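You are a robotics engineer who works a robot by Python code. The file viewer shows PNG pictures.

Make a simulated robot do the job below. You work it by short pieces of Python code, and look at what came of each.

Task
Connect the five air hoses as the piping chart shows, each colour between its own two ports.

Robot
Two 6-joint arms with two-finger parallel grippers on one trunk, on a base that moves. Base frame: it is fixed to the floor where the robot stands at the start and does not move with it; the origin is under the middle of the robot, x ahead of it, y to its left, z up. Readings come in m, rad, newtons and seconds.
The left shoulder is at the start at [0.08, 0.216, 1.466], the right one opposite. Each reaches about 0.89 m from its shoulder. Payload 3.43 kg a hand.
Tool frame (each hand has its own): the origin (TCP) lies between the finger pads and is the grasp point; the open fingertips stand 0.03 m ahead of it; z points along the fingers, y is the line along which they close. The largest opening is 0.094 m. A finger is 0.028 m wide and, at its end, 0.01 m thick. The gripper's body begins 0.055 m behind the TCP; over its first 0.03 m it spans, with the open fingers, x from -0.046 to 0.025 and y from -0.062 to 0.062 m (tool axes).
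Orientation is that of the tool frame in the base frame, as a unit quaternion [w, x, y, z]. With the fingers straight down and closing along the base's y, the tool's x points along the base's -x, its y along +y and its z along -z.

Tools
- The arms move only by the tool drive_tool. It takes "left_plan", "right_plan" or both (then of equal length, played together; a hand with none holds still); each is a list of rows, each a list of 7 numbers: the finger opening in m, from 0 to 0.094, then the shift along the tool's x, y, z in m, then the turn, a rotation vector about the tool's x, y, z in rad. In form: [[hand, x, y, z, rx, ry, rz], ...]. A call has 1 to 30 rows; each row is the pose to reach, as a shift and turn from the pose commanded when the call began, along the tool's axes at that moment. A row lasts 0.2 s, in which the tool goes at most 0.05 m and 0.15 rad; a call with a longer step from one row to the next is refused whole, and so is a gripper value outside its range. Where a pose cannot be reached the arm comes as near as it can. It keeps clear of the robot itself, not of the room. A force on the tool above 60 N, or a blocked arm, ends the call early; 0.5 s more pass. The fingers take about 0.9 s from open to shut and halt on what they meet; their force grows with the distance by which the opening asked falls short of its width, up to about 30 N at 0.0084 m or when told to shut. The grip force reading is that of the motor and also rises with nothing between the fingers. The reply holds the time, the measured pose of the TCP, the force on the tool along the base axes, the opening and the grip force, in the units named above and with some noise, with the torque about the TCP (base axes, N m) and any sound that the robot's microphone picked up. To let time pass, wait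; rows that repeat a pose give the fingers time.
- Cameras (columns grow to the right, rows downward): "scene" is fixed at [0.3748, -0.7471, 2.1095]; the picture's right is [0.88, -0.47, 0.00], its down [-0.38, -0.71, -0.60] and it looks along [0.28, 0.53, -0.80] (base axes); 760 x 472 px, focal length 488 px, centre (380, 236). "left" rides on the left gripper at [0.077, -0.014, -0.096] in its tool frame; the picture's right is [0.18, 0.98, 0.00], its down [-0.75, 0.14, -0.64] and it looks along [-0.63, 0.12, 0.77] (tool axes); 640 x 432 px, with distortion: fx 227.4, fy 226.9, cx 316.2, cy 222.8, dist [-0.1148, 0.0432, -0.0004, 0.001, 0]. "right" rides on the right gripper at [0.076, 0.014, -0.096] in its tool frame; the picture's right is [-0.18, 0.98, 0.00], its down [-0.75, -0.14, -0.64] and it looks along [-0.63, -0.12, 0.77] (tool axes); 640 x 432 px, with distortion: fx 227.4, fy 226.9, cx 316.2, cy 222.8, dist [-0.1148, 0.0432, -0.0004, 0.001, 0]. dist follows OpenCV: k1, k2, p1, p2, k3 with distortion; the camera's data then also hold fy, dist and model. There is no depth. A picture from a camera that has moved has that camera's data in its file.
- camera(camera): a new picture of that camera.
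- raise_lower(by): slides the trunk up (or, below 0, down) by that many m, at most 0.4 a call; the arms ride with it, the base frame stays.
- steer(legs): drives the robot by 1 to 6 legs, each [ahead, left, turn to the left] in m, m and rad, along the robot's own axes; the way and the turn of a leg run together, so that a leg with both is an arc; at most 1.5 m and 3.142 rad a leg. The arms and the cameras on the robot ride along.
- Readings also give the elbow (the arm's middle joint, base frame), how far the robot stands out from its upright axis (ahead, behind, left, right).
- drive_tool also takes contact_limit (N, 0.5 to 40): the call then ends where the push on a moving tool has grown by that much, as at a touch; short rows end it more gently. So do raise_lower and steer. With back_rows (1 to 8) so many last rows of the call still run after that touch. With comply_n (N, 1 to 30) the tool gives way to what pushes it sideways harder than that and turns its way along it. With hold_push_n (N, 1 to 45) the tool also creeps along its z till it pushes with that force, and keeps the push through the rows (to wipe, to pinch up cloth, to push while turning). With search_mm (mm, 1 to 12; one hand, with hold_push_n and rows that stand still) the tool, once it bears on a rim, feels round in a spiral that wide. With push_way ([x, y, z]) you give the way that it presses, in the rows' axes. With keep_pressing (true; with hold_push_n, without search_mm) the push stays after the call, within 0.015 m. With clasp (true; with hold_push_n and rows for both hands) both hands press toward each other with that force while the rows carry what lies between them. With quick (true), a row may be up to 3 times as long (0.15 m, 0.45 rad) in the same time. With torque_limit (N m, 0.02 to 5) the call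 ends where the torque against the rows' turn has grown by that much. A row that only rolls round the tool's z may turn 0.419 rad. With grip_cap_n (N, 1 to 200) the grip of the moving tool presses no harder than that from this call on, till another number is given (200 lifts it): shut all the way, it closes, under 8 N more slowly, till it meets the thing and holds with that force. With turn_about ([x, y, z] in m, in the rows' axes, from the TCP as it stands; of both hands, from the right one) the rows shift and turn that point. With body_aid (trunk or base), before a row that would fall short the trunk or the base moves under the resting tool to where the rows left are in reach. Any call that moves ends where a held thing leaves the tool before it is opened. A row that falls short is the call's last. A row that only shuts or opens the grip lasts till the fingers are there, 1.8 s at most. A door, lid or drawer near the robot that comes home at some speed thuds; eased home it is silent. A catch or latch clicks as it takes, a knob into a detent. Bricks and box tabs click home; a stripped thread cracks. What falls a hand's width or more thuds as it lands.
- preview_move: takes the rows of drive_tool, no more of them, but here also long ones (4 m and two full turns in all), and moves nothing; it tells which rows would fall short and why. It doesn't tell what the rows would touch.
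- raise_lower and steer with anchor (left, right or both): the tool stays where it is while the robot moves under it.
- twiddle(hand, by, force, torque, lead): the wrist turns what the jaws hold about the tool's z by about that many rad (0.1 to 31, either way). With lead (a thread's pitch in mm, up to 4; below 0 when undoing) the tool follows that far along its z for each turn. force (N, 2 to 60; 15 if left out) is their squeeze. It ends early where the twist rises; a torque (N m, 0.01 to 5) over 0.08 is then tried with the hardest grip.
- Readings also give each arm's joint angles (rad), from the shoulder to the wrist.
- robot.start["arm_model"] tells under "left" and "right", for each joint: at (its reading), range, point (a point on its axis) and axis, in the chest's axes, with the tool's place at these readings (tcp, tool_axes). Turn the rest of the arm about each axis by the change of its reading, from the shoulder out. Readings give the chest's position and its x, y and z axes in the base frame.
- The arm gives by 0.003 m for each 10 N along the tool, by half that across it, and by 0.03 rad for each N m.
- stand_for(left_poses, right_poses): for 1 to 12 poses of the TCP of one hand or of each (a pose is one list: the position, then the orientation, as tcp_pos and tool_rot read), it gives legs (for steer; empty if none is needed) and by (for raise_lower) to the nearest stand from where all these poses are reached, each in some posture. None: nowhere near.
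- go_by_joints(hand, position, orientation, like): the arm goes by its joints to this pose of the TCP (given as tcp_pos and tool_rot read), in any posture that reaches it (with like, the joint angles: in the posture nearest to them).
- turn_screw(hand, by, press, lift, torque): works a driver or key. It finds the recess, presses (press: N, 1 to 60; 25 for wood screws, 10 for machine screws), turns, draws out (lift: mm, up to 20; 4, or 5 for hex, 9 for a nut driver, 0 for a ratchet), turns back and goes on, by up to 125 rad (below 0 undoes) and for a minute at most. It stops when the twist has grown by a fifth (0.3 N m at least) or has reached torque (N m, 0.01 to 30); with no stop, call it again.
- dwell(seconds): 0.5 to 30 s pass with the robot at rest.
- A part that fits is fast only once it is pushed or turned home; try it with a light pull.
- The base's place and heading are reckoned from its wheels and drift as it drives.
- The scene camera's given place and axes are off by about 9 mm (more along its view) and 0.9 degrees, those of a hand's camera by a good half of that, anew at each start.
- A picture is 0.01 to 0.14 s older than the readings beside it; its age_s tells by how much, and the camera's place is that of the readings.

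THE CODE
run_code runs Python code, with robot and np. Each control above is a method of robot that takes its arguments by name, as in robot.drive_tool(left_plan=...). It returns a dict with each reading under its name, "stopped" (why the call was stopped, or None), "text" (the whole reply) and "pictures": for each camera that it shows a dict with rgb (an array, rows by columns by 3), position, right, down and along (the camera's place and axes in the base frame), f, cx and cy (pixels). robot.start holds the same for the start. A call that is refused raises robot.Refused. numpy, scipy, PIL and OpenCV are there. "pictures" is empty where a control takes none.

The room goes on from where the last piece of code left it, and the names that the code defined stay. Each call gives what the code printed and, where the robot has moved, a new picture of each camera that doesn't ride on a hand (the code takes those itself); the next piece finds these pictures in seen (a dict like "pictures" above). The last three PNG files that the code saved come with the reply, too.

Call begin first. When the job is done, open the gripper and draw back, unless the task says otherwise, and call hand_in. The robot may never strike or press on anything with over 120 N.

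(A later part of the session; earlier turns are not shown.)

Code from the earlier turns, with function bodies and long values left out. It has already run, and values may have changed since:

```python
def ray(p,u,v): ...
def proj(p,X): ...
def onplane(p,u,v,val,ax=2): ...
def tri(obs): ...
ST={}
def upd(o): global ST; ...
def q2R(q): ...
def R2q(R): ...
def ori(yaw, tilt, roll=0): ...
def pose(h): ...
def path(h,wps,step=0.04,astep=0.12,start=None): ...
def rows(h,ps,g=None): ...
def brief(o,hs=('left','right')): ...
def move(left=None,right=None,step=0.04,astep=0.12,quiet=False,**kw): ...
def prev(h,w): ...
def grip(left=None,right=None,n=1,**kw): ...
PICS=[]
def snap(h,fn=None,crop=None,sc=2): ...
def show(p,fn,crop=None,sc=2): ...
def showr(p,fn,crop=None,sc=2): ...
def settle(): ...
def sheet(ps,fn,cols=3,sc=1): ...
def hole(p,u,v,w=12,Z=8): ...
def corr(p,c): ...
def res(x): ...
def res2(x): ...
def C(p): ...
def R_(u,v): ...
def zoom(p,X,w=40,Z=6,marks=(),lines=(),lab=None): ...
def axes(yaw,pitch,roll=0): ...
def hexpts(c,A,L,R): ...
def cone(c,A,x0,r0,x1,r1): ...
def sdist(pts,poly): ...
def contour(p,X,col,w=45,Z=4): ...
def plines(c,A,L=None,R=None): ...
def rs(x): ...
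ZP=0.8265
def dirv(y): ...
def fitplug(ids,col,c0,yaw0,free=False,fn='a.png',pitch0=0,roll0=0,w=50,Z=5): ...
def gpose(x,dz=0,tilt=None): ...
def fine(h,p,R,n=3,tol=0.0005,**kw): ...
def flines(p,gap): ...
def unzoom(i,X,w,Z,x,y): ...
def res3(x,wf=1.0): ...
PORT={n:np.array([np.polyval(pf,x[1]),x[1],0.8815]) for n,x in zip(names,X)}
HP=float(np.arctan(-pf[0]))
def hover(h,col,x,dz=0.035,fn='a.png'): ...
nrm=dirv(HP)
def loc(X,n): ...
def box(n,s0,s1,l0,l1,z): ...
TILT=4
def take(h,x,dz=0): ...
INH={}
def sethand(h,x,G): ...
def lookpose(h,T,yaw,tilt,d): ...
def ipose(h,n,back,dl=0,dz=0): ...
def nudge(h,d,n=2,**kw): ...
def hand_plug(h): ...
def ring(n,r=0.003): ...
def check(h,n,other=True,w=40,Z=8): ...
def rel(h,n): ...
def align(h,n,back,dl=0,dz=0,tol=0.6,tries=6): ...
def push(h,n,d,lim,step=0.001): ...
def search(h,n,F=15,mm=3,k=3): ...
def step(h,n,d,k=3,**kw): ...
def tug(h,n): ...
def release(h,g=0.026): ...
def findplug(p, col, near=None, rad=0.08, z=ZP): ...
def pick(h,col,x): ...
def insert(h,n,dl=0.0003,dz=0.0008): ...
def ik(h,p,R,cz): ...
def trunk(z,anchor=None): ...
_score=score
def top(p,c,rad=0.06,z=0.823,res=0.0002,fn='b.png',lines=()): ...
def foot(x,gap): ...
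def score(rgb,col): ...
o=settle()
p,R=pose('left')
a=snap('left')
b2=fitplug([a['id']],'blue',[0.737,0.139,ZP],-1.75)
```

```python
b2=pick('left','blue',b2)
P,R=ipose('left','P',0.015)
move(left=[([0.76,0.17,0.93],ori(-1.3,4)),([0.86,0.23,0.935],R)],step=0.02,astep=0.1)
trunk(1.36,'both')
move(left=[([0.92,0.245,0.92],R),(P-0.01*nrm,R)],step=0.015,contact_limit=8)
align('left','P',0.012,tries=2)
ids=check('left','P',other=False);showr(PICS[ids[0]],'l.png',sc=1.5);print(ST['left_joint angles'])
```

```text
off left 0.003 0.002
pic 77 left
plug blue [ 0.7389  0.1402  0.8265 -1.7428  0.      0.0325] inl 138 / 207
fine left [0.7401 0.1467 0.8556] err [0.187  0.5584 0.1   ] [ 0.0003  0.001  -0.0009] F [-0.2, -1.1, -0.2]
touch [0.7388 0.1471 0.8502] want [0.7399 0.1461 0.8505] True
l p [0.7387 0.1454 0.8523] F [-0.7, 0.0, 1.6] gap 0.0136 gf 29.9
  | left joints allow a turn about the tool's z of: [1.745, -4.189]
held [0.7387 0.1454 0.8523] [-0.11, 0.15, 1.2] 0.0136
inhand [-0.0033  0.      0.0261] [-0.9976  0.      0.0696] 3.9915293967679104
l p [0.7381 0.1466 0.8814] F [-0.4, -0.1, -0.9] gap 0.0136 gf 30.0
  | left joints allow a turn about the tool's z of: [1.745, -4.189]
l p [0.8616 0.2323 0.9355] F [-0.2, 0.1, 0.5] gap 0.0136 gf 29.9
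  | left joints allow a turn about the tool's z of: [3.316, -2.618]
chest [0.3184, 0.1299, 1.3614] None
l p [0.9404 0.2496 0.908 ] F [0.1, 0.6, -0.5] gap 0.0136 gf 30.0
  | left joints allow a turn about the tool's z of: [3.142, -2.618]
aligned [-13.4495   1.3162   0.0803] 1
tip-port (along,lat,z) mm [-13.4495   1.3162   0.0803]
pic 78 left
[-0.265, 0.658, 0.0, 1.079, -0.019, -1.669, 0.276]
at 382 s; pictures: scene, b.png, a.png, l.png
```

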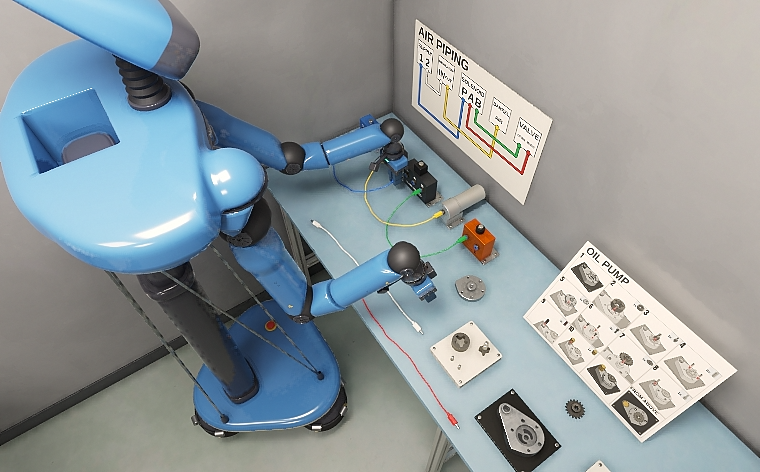

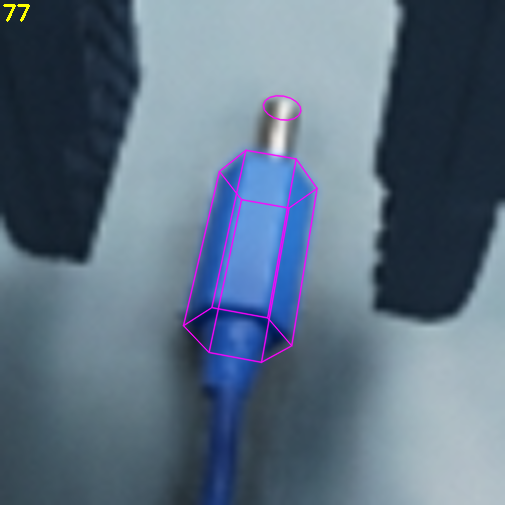

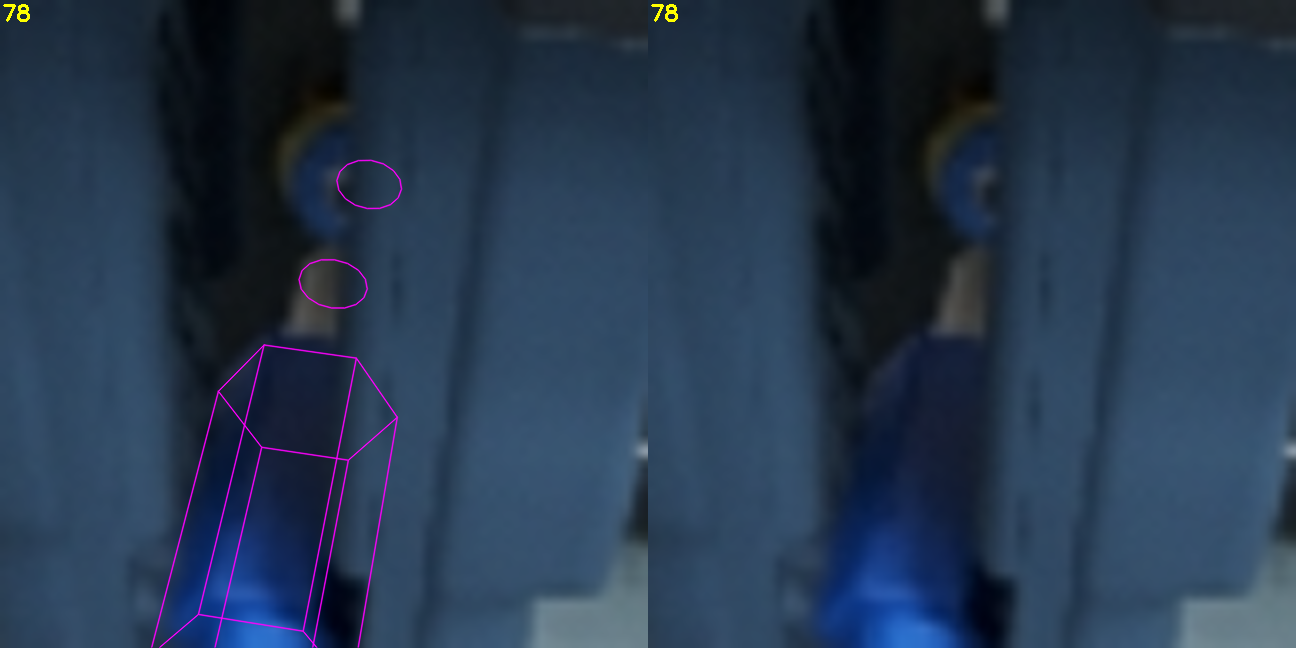

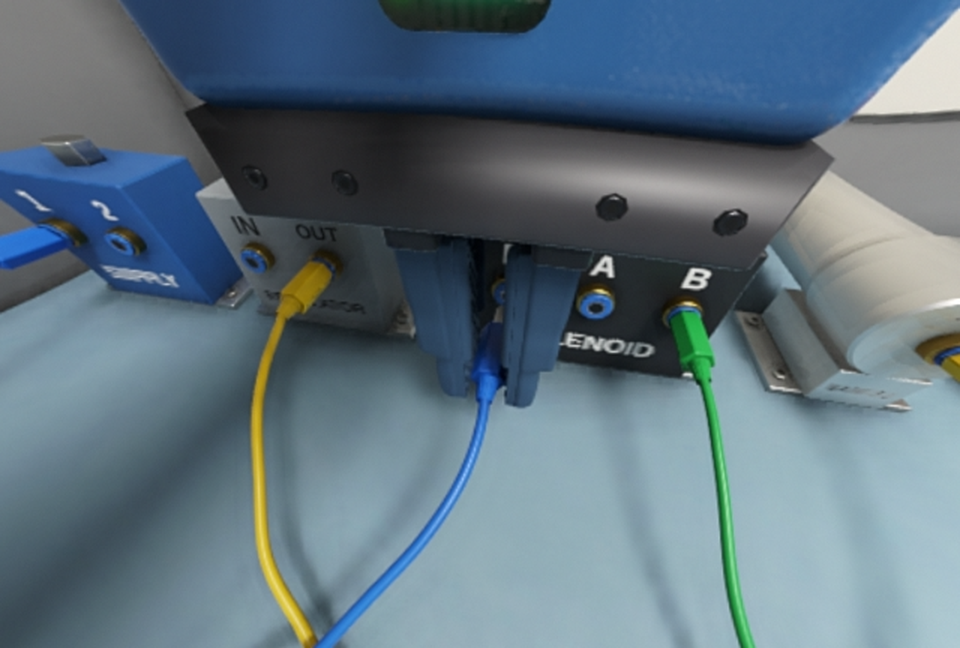

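```python
_sethand=sethand
def sethand(h,x,G):
    _sethand(h,x,G); INH[h]['c'][2]=0.0245
INH['left']['c'][2]=0.0245
ok=insert('left','P',dl=0.0,dz=0.0005)
if ok and tug('left','P'):
    release('left')
    p,R=pose('left');move(left=(p+[-0.06,0.03,0.01],ori(HP,15)),quiet=True)
    a=snap('left');showr(a,'l.png',sc=1.5)
    trunk(1.43)
    w1=onplane(seen['scene'],316,225,ZP);print(w1)
    move(left=[([0.78,0.26,0.98],ori(0.9,10)),([0.645,0.23,0.91],ori(1.95,TILT))],quiet=True)
    grip(left=0.032);settle()
    a=snap('left');showr(a,'a.png',sc=1.5);print(ST['left_joint angles'])
```

```text
aligned [-2.4977 -0.5863  1.4647] 3
search rel [6.7596 0.4538 0.9964] F [-4.0693 -0.5007  3.    ] gap 0.0136 ['clock: 388.5', 'the left tool went since the first touch: [0.0064, 0.0006, 0.0016]', 'stopped in row 3 (left hand): it sank and bears again, or is held from two sides; the commanded pose is now the measured one']
step 0.002 rel [6.8071 0.4469 1.0356] F [-8.5874  0.3495  3.66  ] T [-0.01, 0.09, -0.02] gap 0.0136 []
step 0.002 rel [6.7996 0.4509 1.0111] F [-11.6897  -0.0261   3.8   ] T [-0.02, 0.12, 0.01] gap 0.0136 []
step 0.002 rel [6.8367 0.4455 0.9364] F [-14.9726   1.6261   4.07  ] T [-0.01, 0.28, 0.02] gap 0.0136 []
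step 0.002 rel [ 8.1179 -0.2868  0.4761] F [-18.1031   1.7759   4.58  ] T [0.02, 0.28, 0.07] gap 0.0136 []
step 0.002 rel [11.8534 -1.7203 -0.1639] F [-17.3082   0.672    4.25  ] T [0.0, 0.22, 0.0] gap 0.0136 ['heard: snap']
step 0.001 rel [11.9069 -1.8008 -0.228 ] F [-17.2244  -0.914    4.83  ] T [-0.06, 0.22, 0.01] gap 0.0136 []
SNAP
step -0.003 rel [11.9628 -1.7319 -0.1496] F [-15.5476  -1.1306   3.69  ] T [-0.02, 0.19, 0.02] gap 0.0136 []
step -0.003 rel [11.9205 -1.7209 -0.0676] F [-9.1149 -0.8141  3.25  ] T [0.01, 0.08, 0.02] gap 0.0136 []
step -0.003 rel [12.0184 -1.822  -0.0235] F [-1.5362 -0.1893  2.47  ] T [0.01, -0.05, -0.02] gap 0.0136 []
step -0.0012 rel [11.9801 -1.7763 -0.0624] F [ 0.7937 -0.8123  2.49  ] T [0.0, -0.12, 0.01] gap 0.0136 []
step -0.0012 rel [12.5369 -1.2286 -0.6624] F [ 3.3788 -0.7874  2.64  ] T [0.03, -0.22, 0.01] gap 0.0136 []
step -0.0012 rel [12.5815 -1.2659 -0.5778] F [ 6.3524 -0.0875  1.48  ] T [0.01, -0.23, -0.01] gap 0.0136 []
step 0.0015 rel [12.5812 -1.2181 -0.5976] F [5.8367 0.1847 2.58  ] T [0.06, -0.25, -0.01] gap 0.0136 []
HOLDS
l p [0.9788 0.2531 0.907 ] F [0.0, 0.1, 0.6] gap 0.0253 gf 0.1
  | left joints allow a turn about the tool's z of: [3.142, -2.618]
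  off left 0.003 0.009
pic 79 left
chest [0.3165, 0.1297, 1.4295] None
[0.6566 0.2374 0.8265]
l p [0.6428 0.2293 0.9095] F [-0.1, -0.1, -0.7] gap 0.0318 gf 0.0
  | left joints allow a turn about the tool's z of: [5.411, -0.524]
pic 80 left
[-0.552, -0.134, 0.0, 1.972, -0.051, -1.894, 2.402]
at 408 s; pictures: scene, l.png, a.png
```

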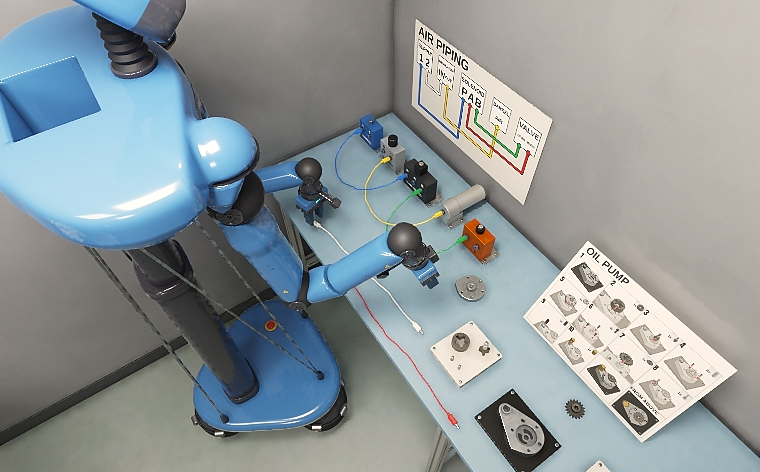

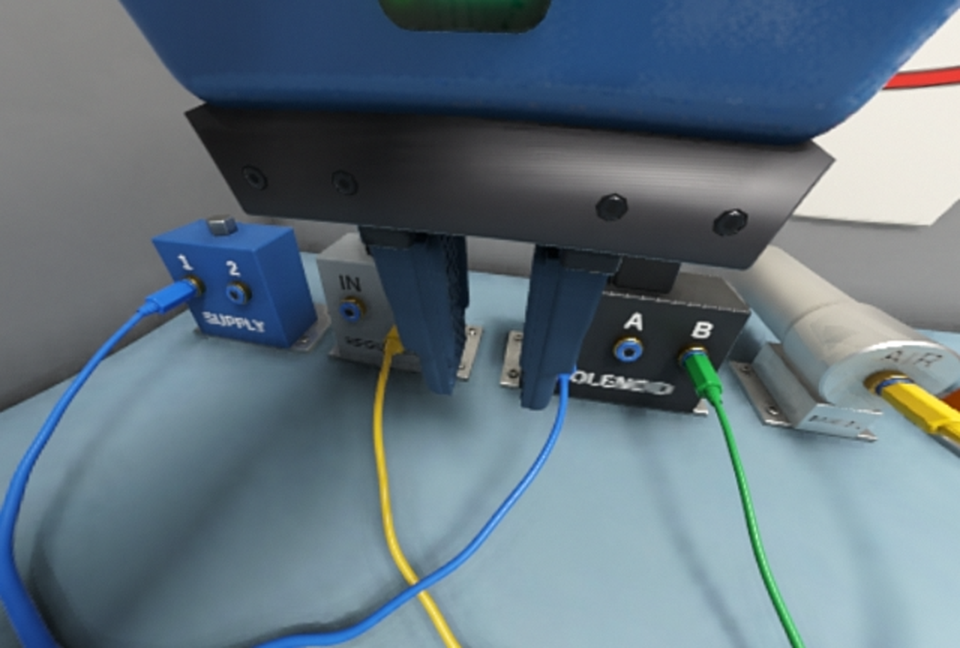

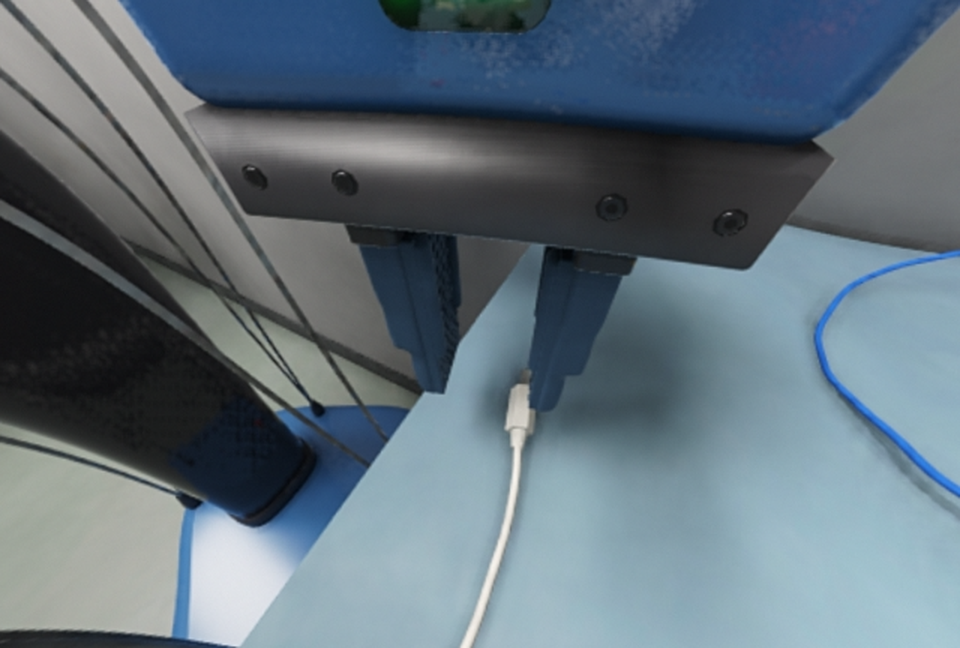

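```python
w1=onplane(C(a),*R_(519/1.5,407/1.5),ZP);w1b=onplane(C(a),*R_(517/1.5,447/1.5),ZP);yw=np.arctan2(*(w1-w1b)[[1,0]]);print(w1,yw)
w1=fitplug([a['id']],'white',w1,yw,fn=None)
w1=hover('left','white',w1,dz=0.03);print(ST['left_joint angles'])
```

```text
[0.6497 0.2488 0.8265] 2.0274889181065143
plug white [0.6513 0.247  0.8265 1.9807 0.     0.8723] inl 110 / 215
pic 81 left
plug white [0.6506 0.2473 0.8265 1.957  0.     0.1937] inl 144 / 210
[-0.497, -0.131, 0.0, 1.883, -0.052, -1.806, 2.377]
at 409 s; pictures: scene, l.png, a.png
```

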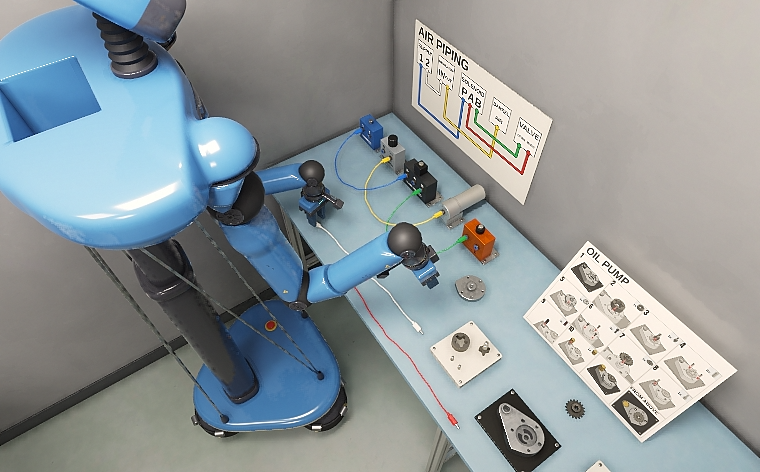

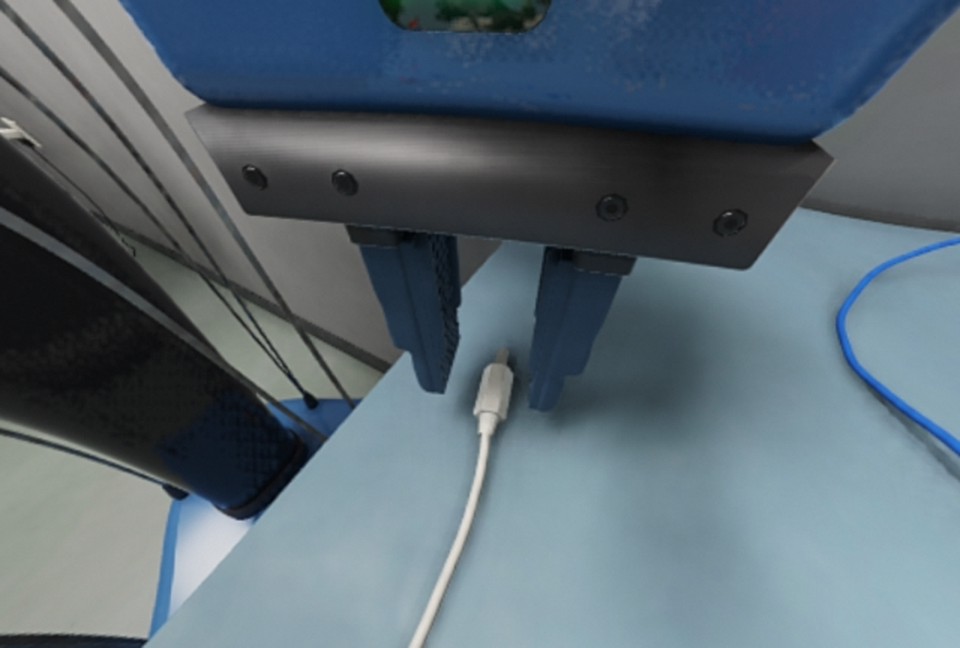

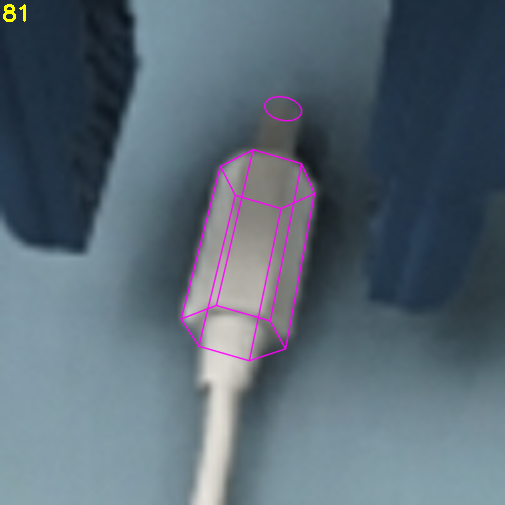

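```python
take('left',w1);G=pose('left');sethand('left',w1,G);move(left=(G[0]+[0,0,0.03],None),step=0.01)
P,R=ipose('left','S2',0.015)
move(left=[([0.69,0.33,0.91],ori(1.4,4)),([0.75,0.42,0.94],ori(0.7,4)),([0.86,0.475,0.94],R)],step=0.02,astep=0.1)
trunk(1.375,'both')
move(left=[([0.90,0.488,0.92],R),(P-0.01*nrm,R)],step=0.012,contact_limit=8)
align('left','S2',0.012,tries=1)
ids=check('left','S2',other=False);showr(PICS[ids[0]],'l.png',sc=1.5);print(ST['left_joint angles'])
```

```text
fine left [0.6537 0.241  0.855 ] err [ 0.8631 -0.741  -0.5   ] [-0.003   0.0046 -0.0017] F [0.0, 0.6, -0.4]
touch [0.6524 0.2406 0.8511] want [0.6528 0.2417 0.8505] True
l p [0.6529 0.2409 0.8517] F [-0.1, -0.2, 0.1] gap 0.0138 gf 29.6
  | left joints allow a turn about the tool's z of: [5.236, -0.524]
held [0.653  0.2409 0.8517] [-0.11, -0.49, 0.18] 0.0138
inhand [-0.0051  0.      0.0256] [-0.9977  0.      0.0682] 3.9091318364518077
l p [0.6521 0.2408 0.8818] F [0.1, 0.2, 0.6] gap 0.0138 gf 30.7
  | left joints allow a turn about the tool's z of: [5.236, -0.524]
l p [0.8603 0.4772 0.9394] F [0.3, -0.1, 0.1] gap 0.0138 gf 30.0
  | left joints allow a turn about the tool's z of: [2.793, -3.142]
chest [0.3164, 0.1293, 1.4262] None
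l p [0.9153 0.4902 0.9054] F [0.7, 0.9, 0.8] gap 0.0138 gf 29.7
  | left joints allow a turn about the tool's z of: [2.793, -3.142]
aligned [-12.479   -0.4958   0.5991] 0
tip-port (along,lat,z) mm [-12.479   -0.4958   0.5991]
pic 82 left
[0.166, 0.609, 0.0, 0.955, 0.012, -1.496, -0.161]
at 426 s; pictures: scene, a.png, l.png
```

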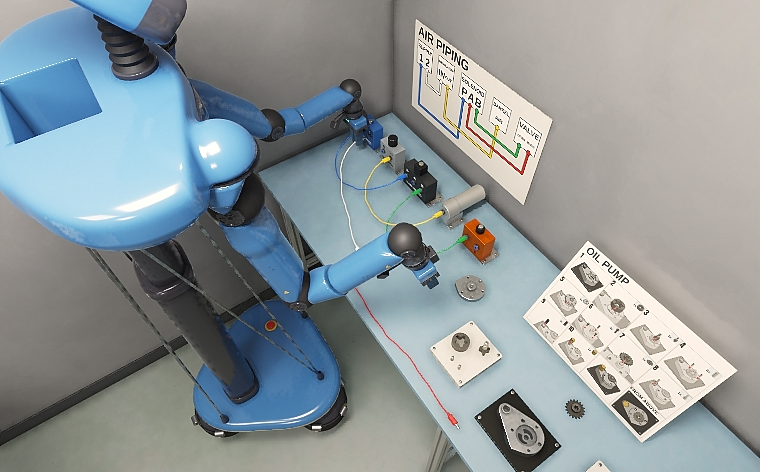

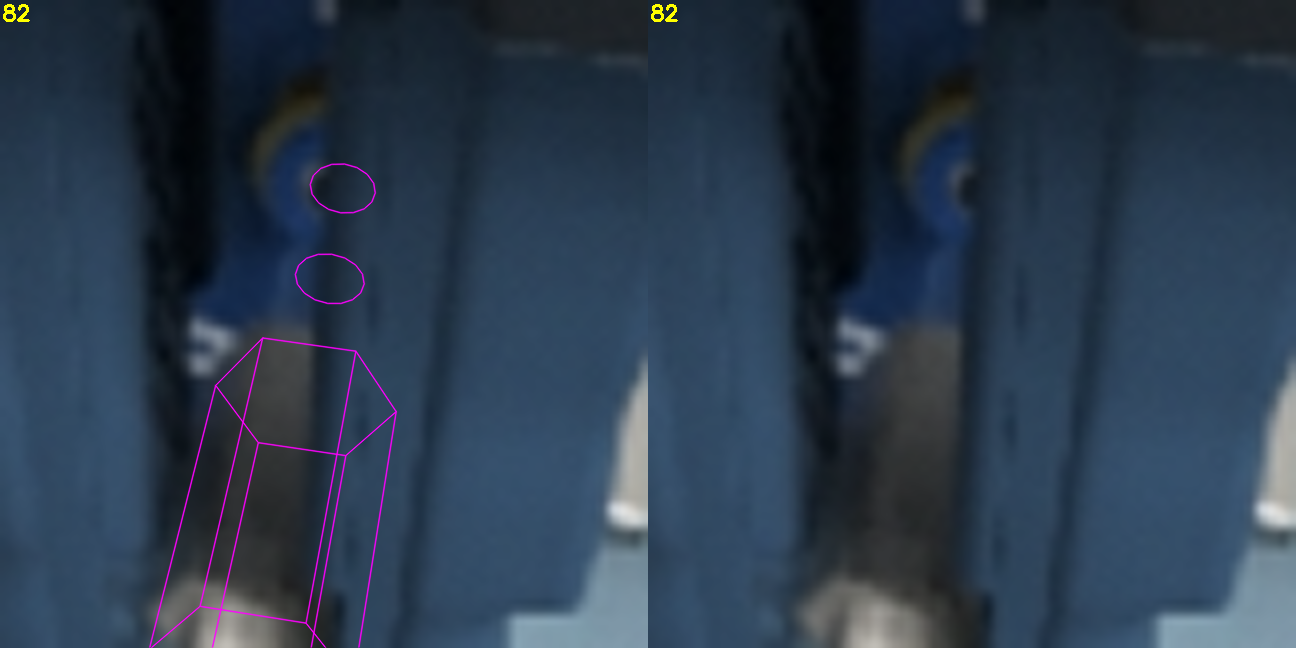

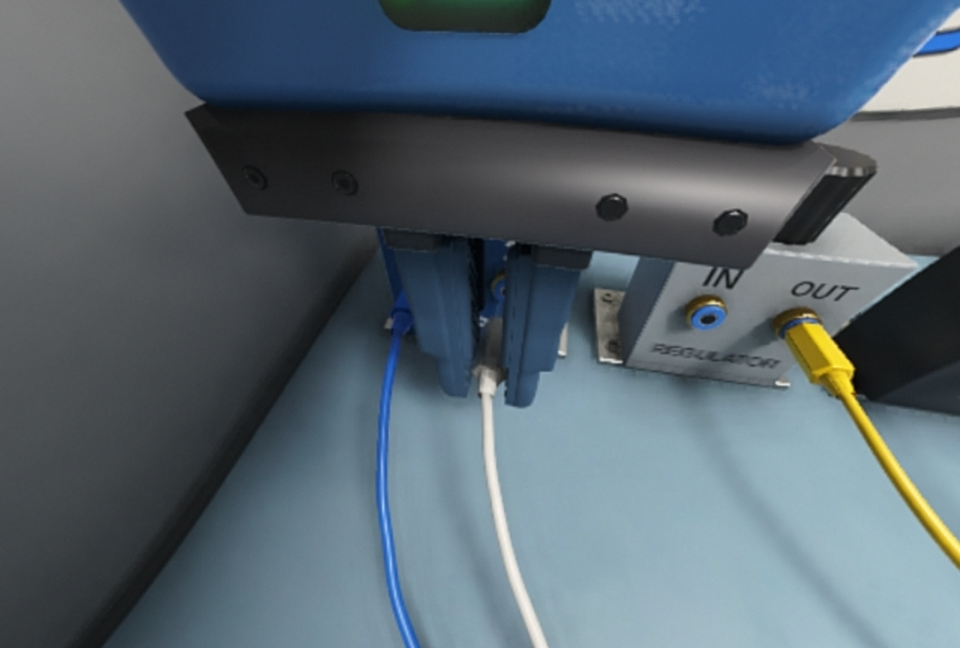

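```python
print(pose('right')[0])
push('left','S2',-0.01,6,step=0.003)
trunk(1.38,'left');print(pose('right')[0],rel('left','S2'))
ok=insert('left','S2',dl=0.0,dz=0.0005)
if ok and tug('left','S2'):
    release('left')
    p,R=pose('left');move(left=(p+[-0.06,-0.03,0.015],ori(HP,15)),quiet=True)
    a=snap('left');showr(a,'l.png',sc=1.5)
    trunk(1.43)
    move(right=([0.76,-0.30,0.98],ori(0,20)),quiet=True)
    move(left=[([0.82,0.34,0.99],ori(-0.6,10)),([0.73,0.14,0.93],ori(-1.7,TILT))],quiet=True)
    grip(left=0.032);settle()
    a=snap('left');showr(a,'a.png',sc=1.5);print(ST['left_joint angles'])
```

```text
[ 0.7794 -0.2187  1.0669]
push -0.01 rel [-21.5884   0.3595   1.1635] F [-0.0403  0.6069  0.5   ] gap 0.0138 []
chest [0.3181, 0.131, 1.3792] None
[ 0.7809 -0.2219  1.0213] [-20.5797   0.9108   1.6991]
aligned [-5.1759  0.1865  0.5991] 1
search rel [ 5.8543 -1.2889  0.7159] F [-4.1696  0.5141  1.9   ] gap 0.0138 ['clock: 437.5', 'the left tool went since the first touch: [0.0105, -0.0014, 0.0029]', 'stopped in row 3 (left hand): it sank and bears again, or is held from two sides; the commanded pose is now the measured one']
step 0.002 rel [ 5.7986 -1.2902  0.6218] F [-8.5864  0.2589  3.04  ] T [0.01, 0.08, 0.06] gap 0.0138 []
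step 0.002 rel [ 5.8461 -1.2972  0.6574] F [-12.1078   0.2164   4.13  ] T [0.02, 0.16, 0.02] gap 0.0138 []
step 0.002 rel [ 5.9506 -1.2116  0.6287] F [-14.2118  -0.4291   4.46  ] T [-0.03, 0.21, 0.0] gap 0.0138 []
step 0.002 rel [ 8.0935  0.631  -0.04  ] F [-17.1      0.3398   5.31  ] T [0.0, 0.29, 0.01] gap 0.0138 []
step 0.002 rel [11.5027 -0.9585  0.0287] F [-15.1422   0.9294   3.93  ] T [-0.01, 0.19, 0.01] gap 0.0138 ['heard: snap']
step 0.001 rel [11.6022 -0.9684  0.0287] F [-16.7291   0.6346   4.28  ] T [0.02, 0.24, 0.01] gap 0.0138 []
SNAP
step -0.003 rel [11.555  -0.9614 -0.007 ] F [-12.3868   0.7465   3.69  ] T [-0.03, 0.13, 0.03] gap 0.0138 []
step -0.003 rel [11.6115 -0.9602 -0.0136] F [-7.5605  0.2677  3.25  ] T [0.01, 0.07, 0.02] gap 0.0138 []
step -0.0012 rel [11.5628 -1.0697  0.046 ] F [-3.8473  0.6229  1.06  ] T [0.03, 0.03, 0.01] gap 0.0138 []
step -0.0012 rel [11.6153 -0.956   0.0159] F [-0.9327  0.4241  0.69  ] T [-0.01, -0.04, -0.02] gap 0.0138 []
step -0.0012 rel [11.6208 -0.8999  0.0505] F [1.6995 0.0123 0.07  ] T [0.01, -0.09, -0.03] gap 0.0138 []
step -0.0012 rel [11.0304 -0.3404  0.9063] F [3.9769 0.2787 0.53  ] T [0.04, -0.11, 0.0] gap 0.0138 []
step -0.0012 rel [11.0386 -0.2973  0.9454] F [7.364  0.2844 0.43  ] T [0.07, -0.24, -0.03] gap 0.0138 []
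step 0.0015 rel [10.9343 -0.3432  0.9103] F [ 4.4056 -0.6682 -0.17  ] T [0.01, -0.15, 0.0] gap 0.0138 []
HOLDS
l p [0.9509 0.4921 0.906 ] F [0.0, -0.3, -0.6] gap 0.0256 gf 0.1
  | left joints allow a turn about the tool's z of: [2.793, -3.142]
pic 83 left
chest [0.3172, 0.1293, 1.4291] None
l p [0.7311 0.142  0.9302] F [-0.7, 0.2, 1.1] gap 0.0317 gf 0.1
  | left joints allow a turn about the tool's z of: [1.745, -4.189]
pic 84 left
[-0.592, 0.15, 0.0, 1.719, 0.066, -1.845, -1.176]
at 459 s; pictures: scene, l.png, a.png
```

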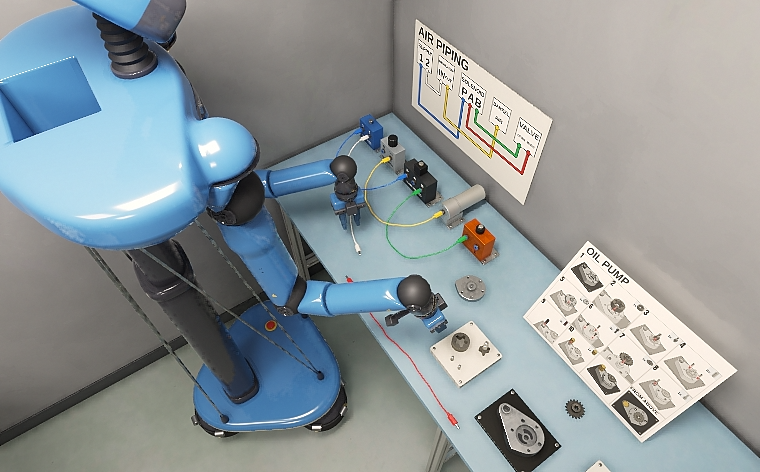

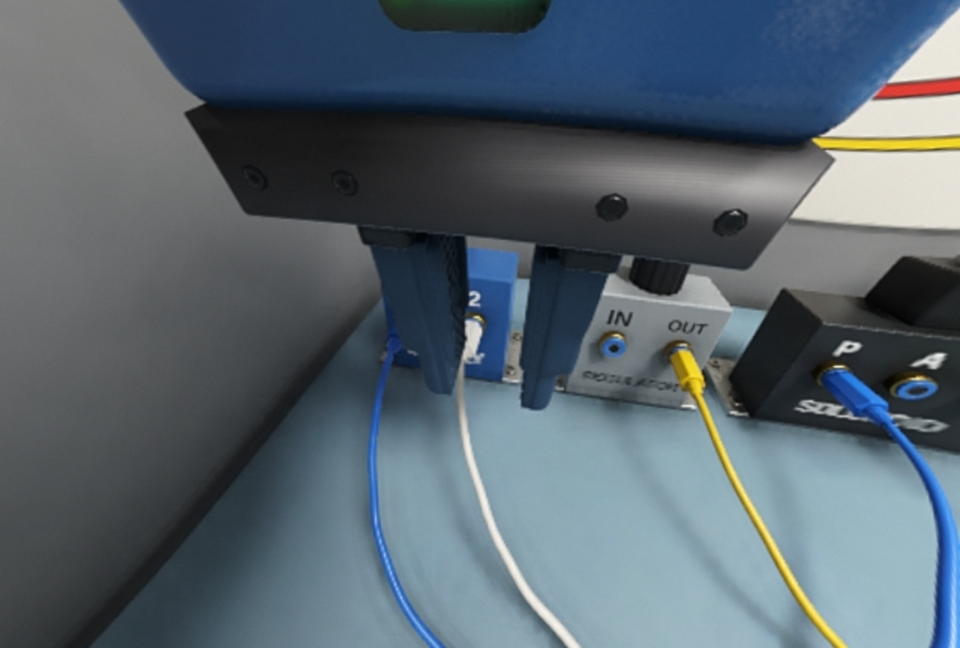

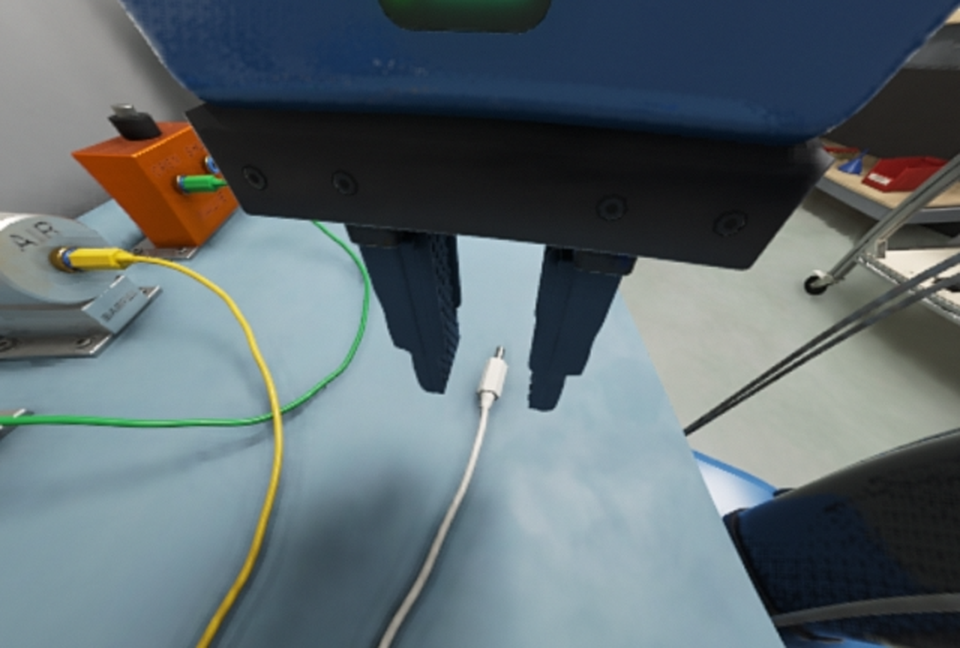

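```python
def guess(a,uv1,uv2,sc=1.5):
    p1=onplane(C(a),*R_(uv1[0]/sc,uv1[1]/sc),ZP);p2=onplane(C(a),*R_(uv2[0]/sc,uv2[1]/sc),ZP)
    return p1,np.arctan2(*(p1-p2)[[1,0]])
w2=fitplug([a['id']],'white',*guess(a,(493,377),(485,409)),fn=None)
w2=pick('left','white',w2)
P,R=ipose('left','IN',0.015)
move(left=[([0.75,0.13,0.93],ori(-1.2,4)),([0.83,0.25,0.95],ori(0,4)),([0.88,0.385,0.945],R)],step=0.02,astep=0.1)
trunk(1.38,'left')
move(left=[([0.91,0.392,0.92],R),(P-0.01*nrm,R)],step=0.012,contact_limit=8)
align('left','IN',0.012,tries=1)
ids=check('left','IN',other=False);showr(PICS[ids[0]],'l.png',sc=1.5);print(ST['left_joint angles'],pose('right')[0])
```

```text
plug white [ 0.7301  0.0934  0.8265 -1.7653  0.     -0.9435] inl 102 / 224
pic 85 left
plug white [ 0.7297  0.0918  0.8265 -1.7624  0.      0.1136] inl 143 / 276
fine left [0.7302 0.098  0.8565] err [-0.5996  0.2663  1.    ] [ 0.0028 -0.0027  0.0004] F [0.2, -0.3, 0.4]
touch [0.73   0.0974 0.8501] want [0.7308 0.0977 0.8505] True
l p [0.73   0.0974 0.8501] F [-0.1, -1.1, 0.8] gap 0.0136 gf 30.1
  | left joints allow a turn about the tool's z of: [1.745, -4.189]
held [0.73   0.0974 0.8501] [-0.22, 0.12, 0.81] 0.0136
inhand [-0.0039  0.      0.0239] [-0.9978  0.      0.0665] 3.81471936029147
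l p [0.7293 0.0984 0.8812] F [-0.4, 0.7, -1.3] gap 0.0136 gf 30.0
  | left joints allow a turn about the tool's z of: [1.745, -4.014]
l p [0.8814 0.3844 0.9436] F [-0.1, 0.2, -0.4] gap 0.0136 gf 30.3
  | left joints allow a turn about the tool's z of: [2.967, -2.967]
chest [0.3171, 0.1296, 1.3818] None
l p [0.9271 0.3939 0.9034] F [0.3, 0.6, -0.8] gap 0.0136 gf 30.0
  | left joints allow a turn about the tool's z of: [2.967, -2.967]
aligned [-11.9632   0.6306   1.1704] 0
tip-port (along,lat,z) mm [-11.9632   0.6306   1.1704]
pic 86 left
[-0.012, 0.578, 0.0, 1.148, -0.005, -1.658, 0.023] [ 0.7613 -0.3011  0.9316]
at 478 s; pictures: scene, b.png, a.png, l.png
```

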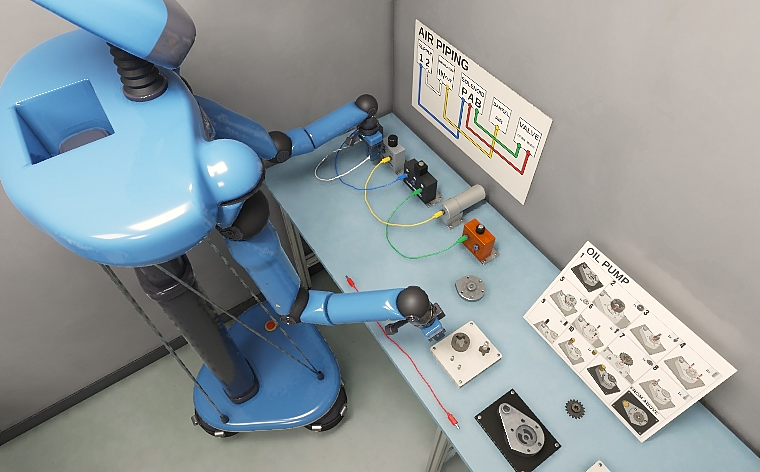

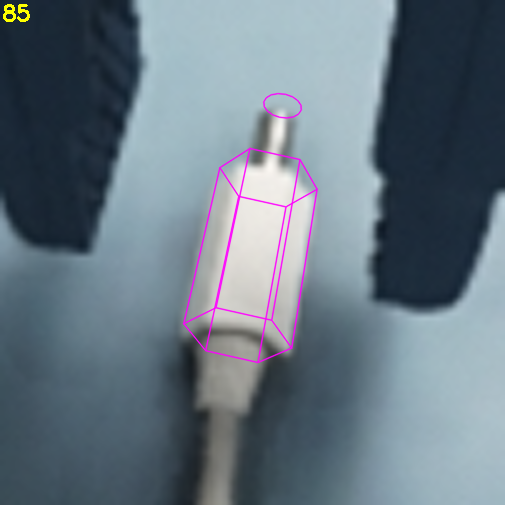

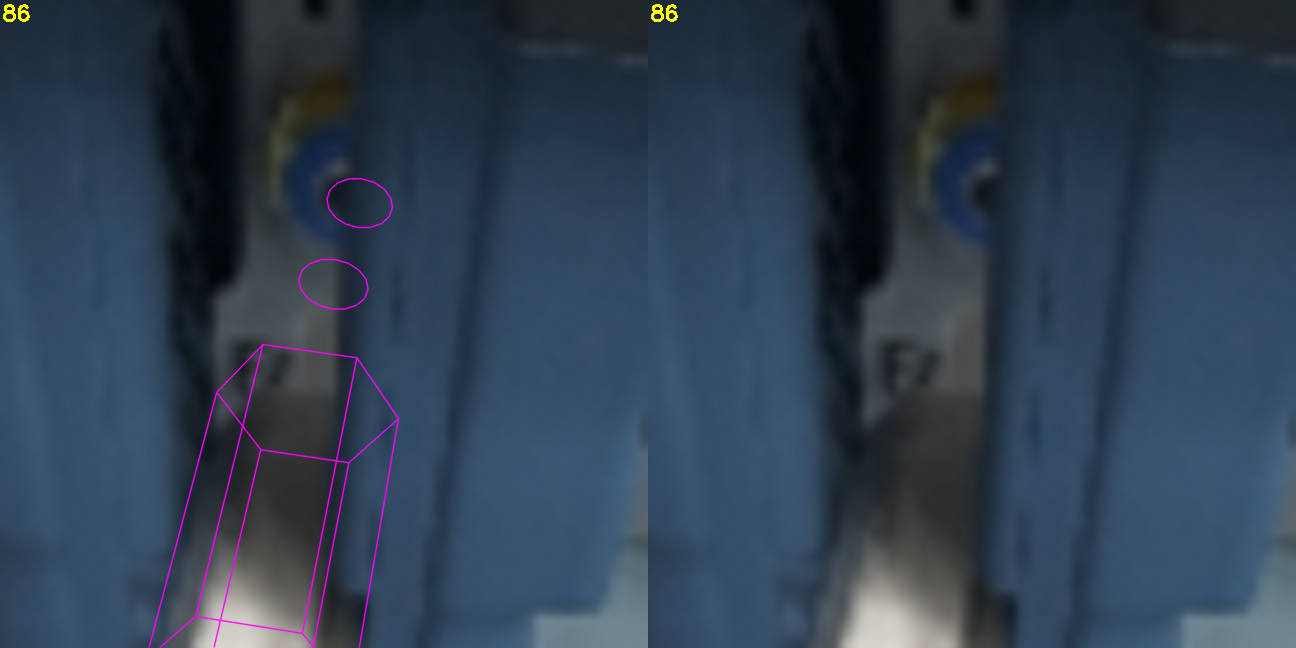

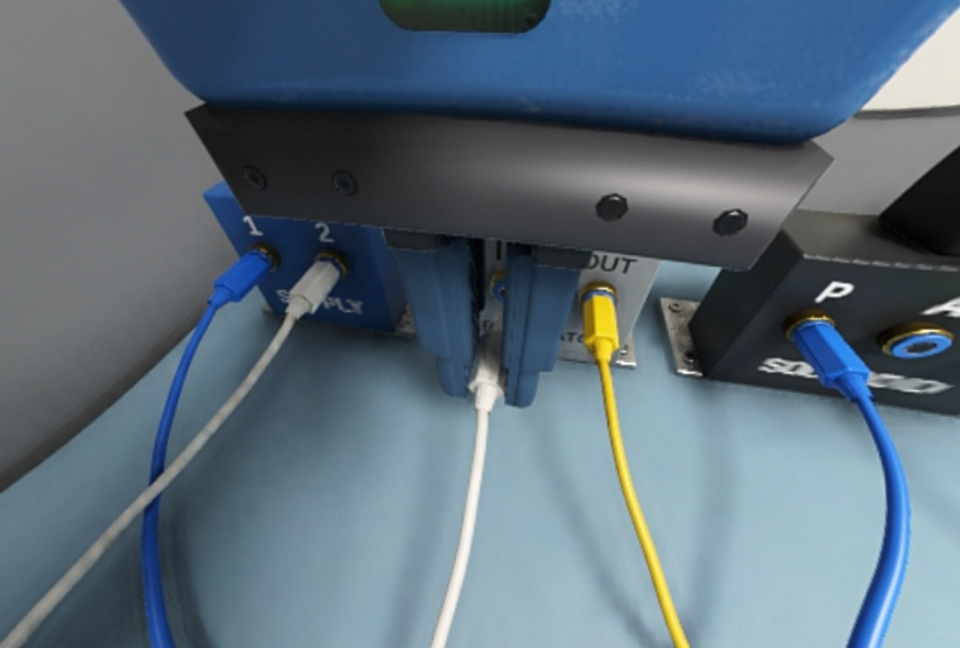

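```python
grip(right=0.094)
LP=lookpose('right',PORT['IN']-0.02*nrm,1.4,35,0.26);print(LP[0],ik('right',*LP,1.38))
move(right=[([0.82,-0.1,1.0],ori(0.6,30)),([0.90,0.18,0.98],LP[1]),LP],step=0.03);settle()
ids=check('left','IN');showr(PICS[ids[1]],'r.png',sc=1.5)
```

```text
r p [ 0.7619 -0.3011  0.9316] F [-0.2, -0.2, -0.7] gap 0.0942 gf 0.2
  | right joints allow a turn about the tool's z of: [3.491, -2.269]
[0.9309 0.2791 0.9415] [0.59 1.13 1.36 1.1 ]
r p [0.9299 0.2811 0.9428] F [-0.4, 0.2, -0.8] gap 0.0942 gf 0.1
  | right joints allow a turn about the tool's z of: [3.84, -1.92]
tip-port (along,lat,z) mm [-11.844    0.8198   1.1704]
pic 87 left
pic 88 right
at 485 s; pictures: scene, a.png, r.png
```

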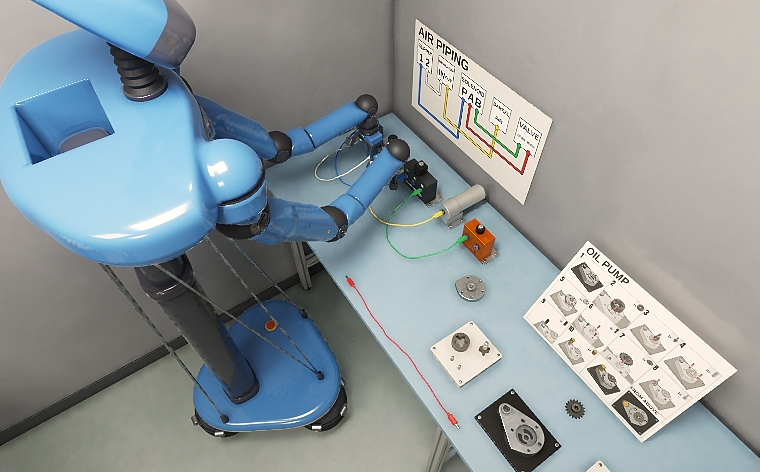

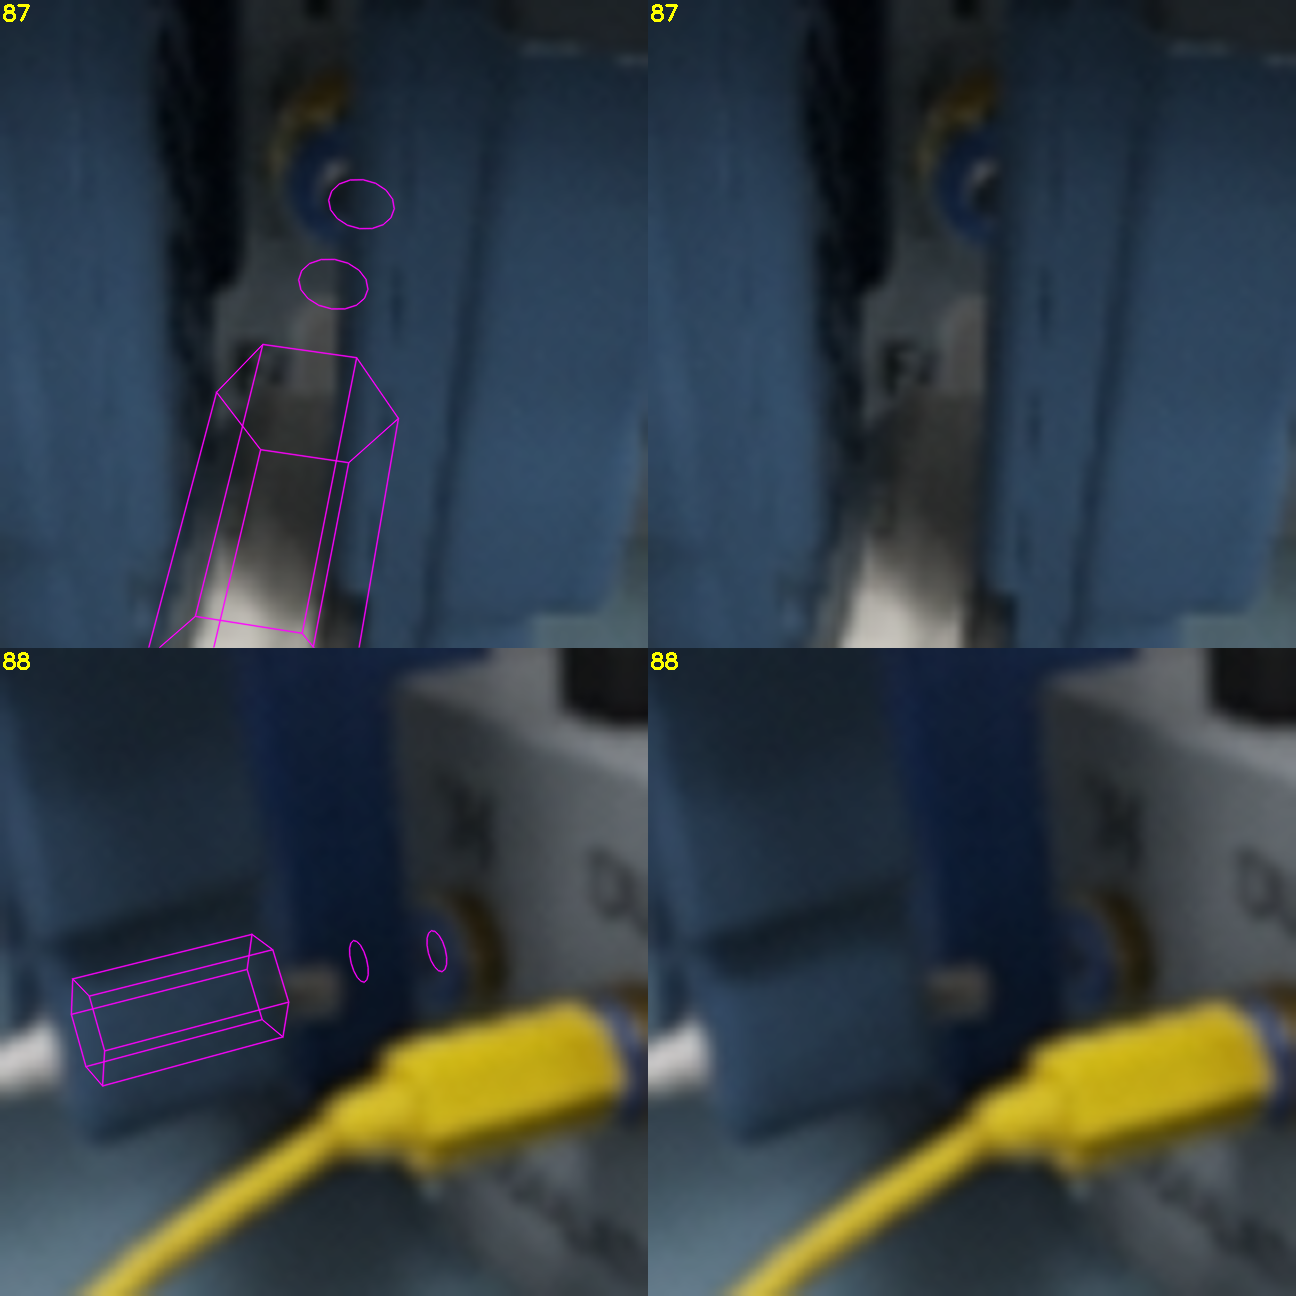

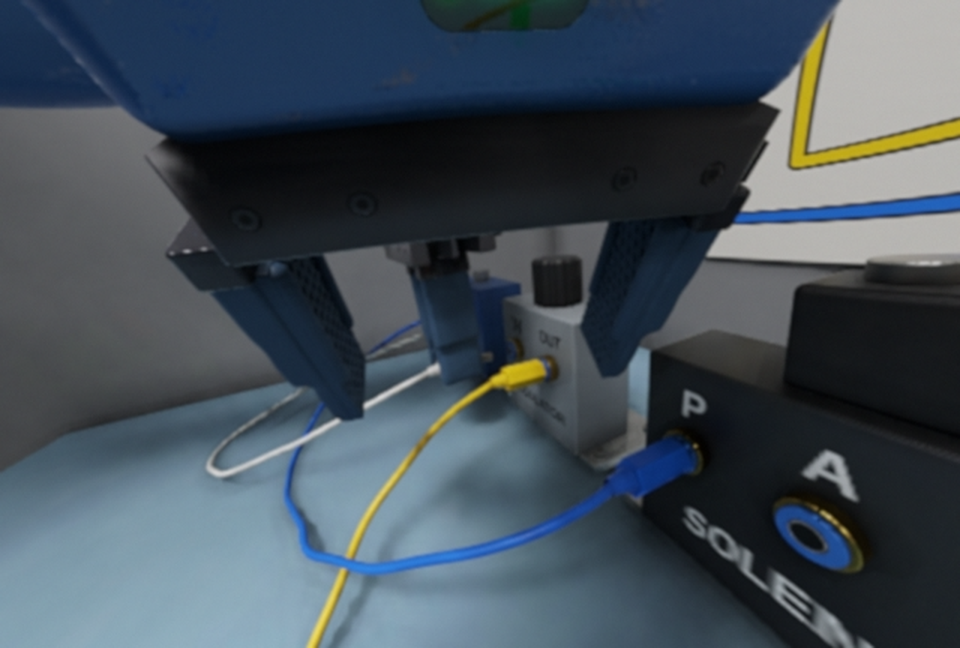

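```python
INH['left']['c']=INH['left']['c']-0.003*INH['left']['a']
ok=insert('left','IN',dl=0.0,dz=0.001)
if ok and tug('left','IN'):
    release('left')
    p,R=pose('left');move(left=(p+[-0.06,0.04,0.015],ori(HP,15)),quiet=True)
b=snap('right');showr(b,'r.png',crop=(200,130,400,260),sc=6)
```

```text
aligned [-3.9135 -0.0204  1.4976] 1
search rel [ 9.4469 -0.2008  0.9167] F [-5.2536 -0.2827  1.2   ] gap 0.0136 ['clock: 490.2', 'the left tool went since the first touch: [0.0057, 0.0005, 0.001]', 'stopped in row 3 (left hand): it sank and bears again, or is held from two sides; the commanded pose is now the measured one']
step 0.002 rel [ 9.5488 -0.0564  0.9086] F [-8.5437  0.3853  2.72  ] T [-0.01, 0.07, -0.02] gap 0.0136 []
step 0.002 rel [ 9.6455 -0.1272  0.8956] F [-13.1447   0.2991   3.57  ] T [-0.01, 0.21, 0.0] gap 0.0136 []
step 0.002 rel [ 9.5665 -0.8296  0.868 ] F [-16.7294   1.0366   4.83  ] T [0.04, 0.29, 0.03] gap 0.0136 []
step 0.002 rel [13.7019 -1.2317  0.3364] F [-16.7643   1.0903   3.99  ] T [0.02, 0.25, 0.01] gap 0.0136 ['heard: snap']
step 0.001 rel [14.2093 -1.1816  0.3364] F [-15.5596   0.2674   4.3   ] T [-0.04, 0.23, -0.01] gap 0.0136 []
SNAP
step -0.003 rel [14.215  -1.1809  0.3521] F [-11.2844   0.818    3.83  ] T [0.01, 0.18, 0.02] gap 0.0136 []
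step -0.003 rel [14.2685 -1.1223  0.422 ] F [-5.8635  0.9636  3.36  ] T [0.0, 0.05, 0.0] gap 0.0136 []
step -0.0012 rel [14.2199 -1.1149  0.3789] F [-2.5686  0.5462  1.61  ] T [0.03, -0.03, 0.02] gap 0.0136 []
step -0.0012 rel [14.2721 -1.1123  0.45  ] F [1.2323 0.6716 2.72  ] T [0.04, -0.12, 0.03] gap 0.0136 []
step -0.0012 rel [14.223  -1.1048  0.4073] F [4.9413 1.2885 1.13  ] T [0.04, -0.19, 0.04] gap 0.0136 []
step 0.0015 rel [14.223  -1.1048  0.4073] F [4.6129 0.1051 0.77  ] T [0.04, -0.14, 0.01] gap 0.0136 []
HOLDS
l p [0.9673 0.399  0.9078] F [-0.4, 0.1, 0.3] gap 0.0257 gf 0.1
  | left joints allow a turn about the tool's z of: [2.967, -2.967]
pic 89 right
at 502 s; pictures: scene, r.png
```

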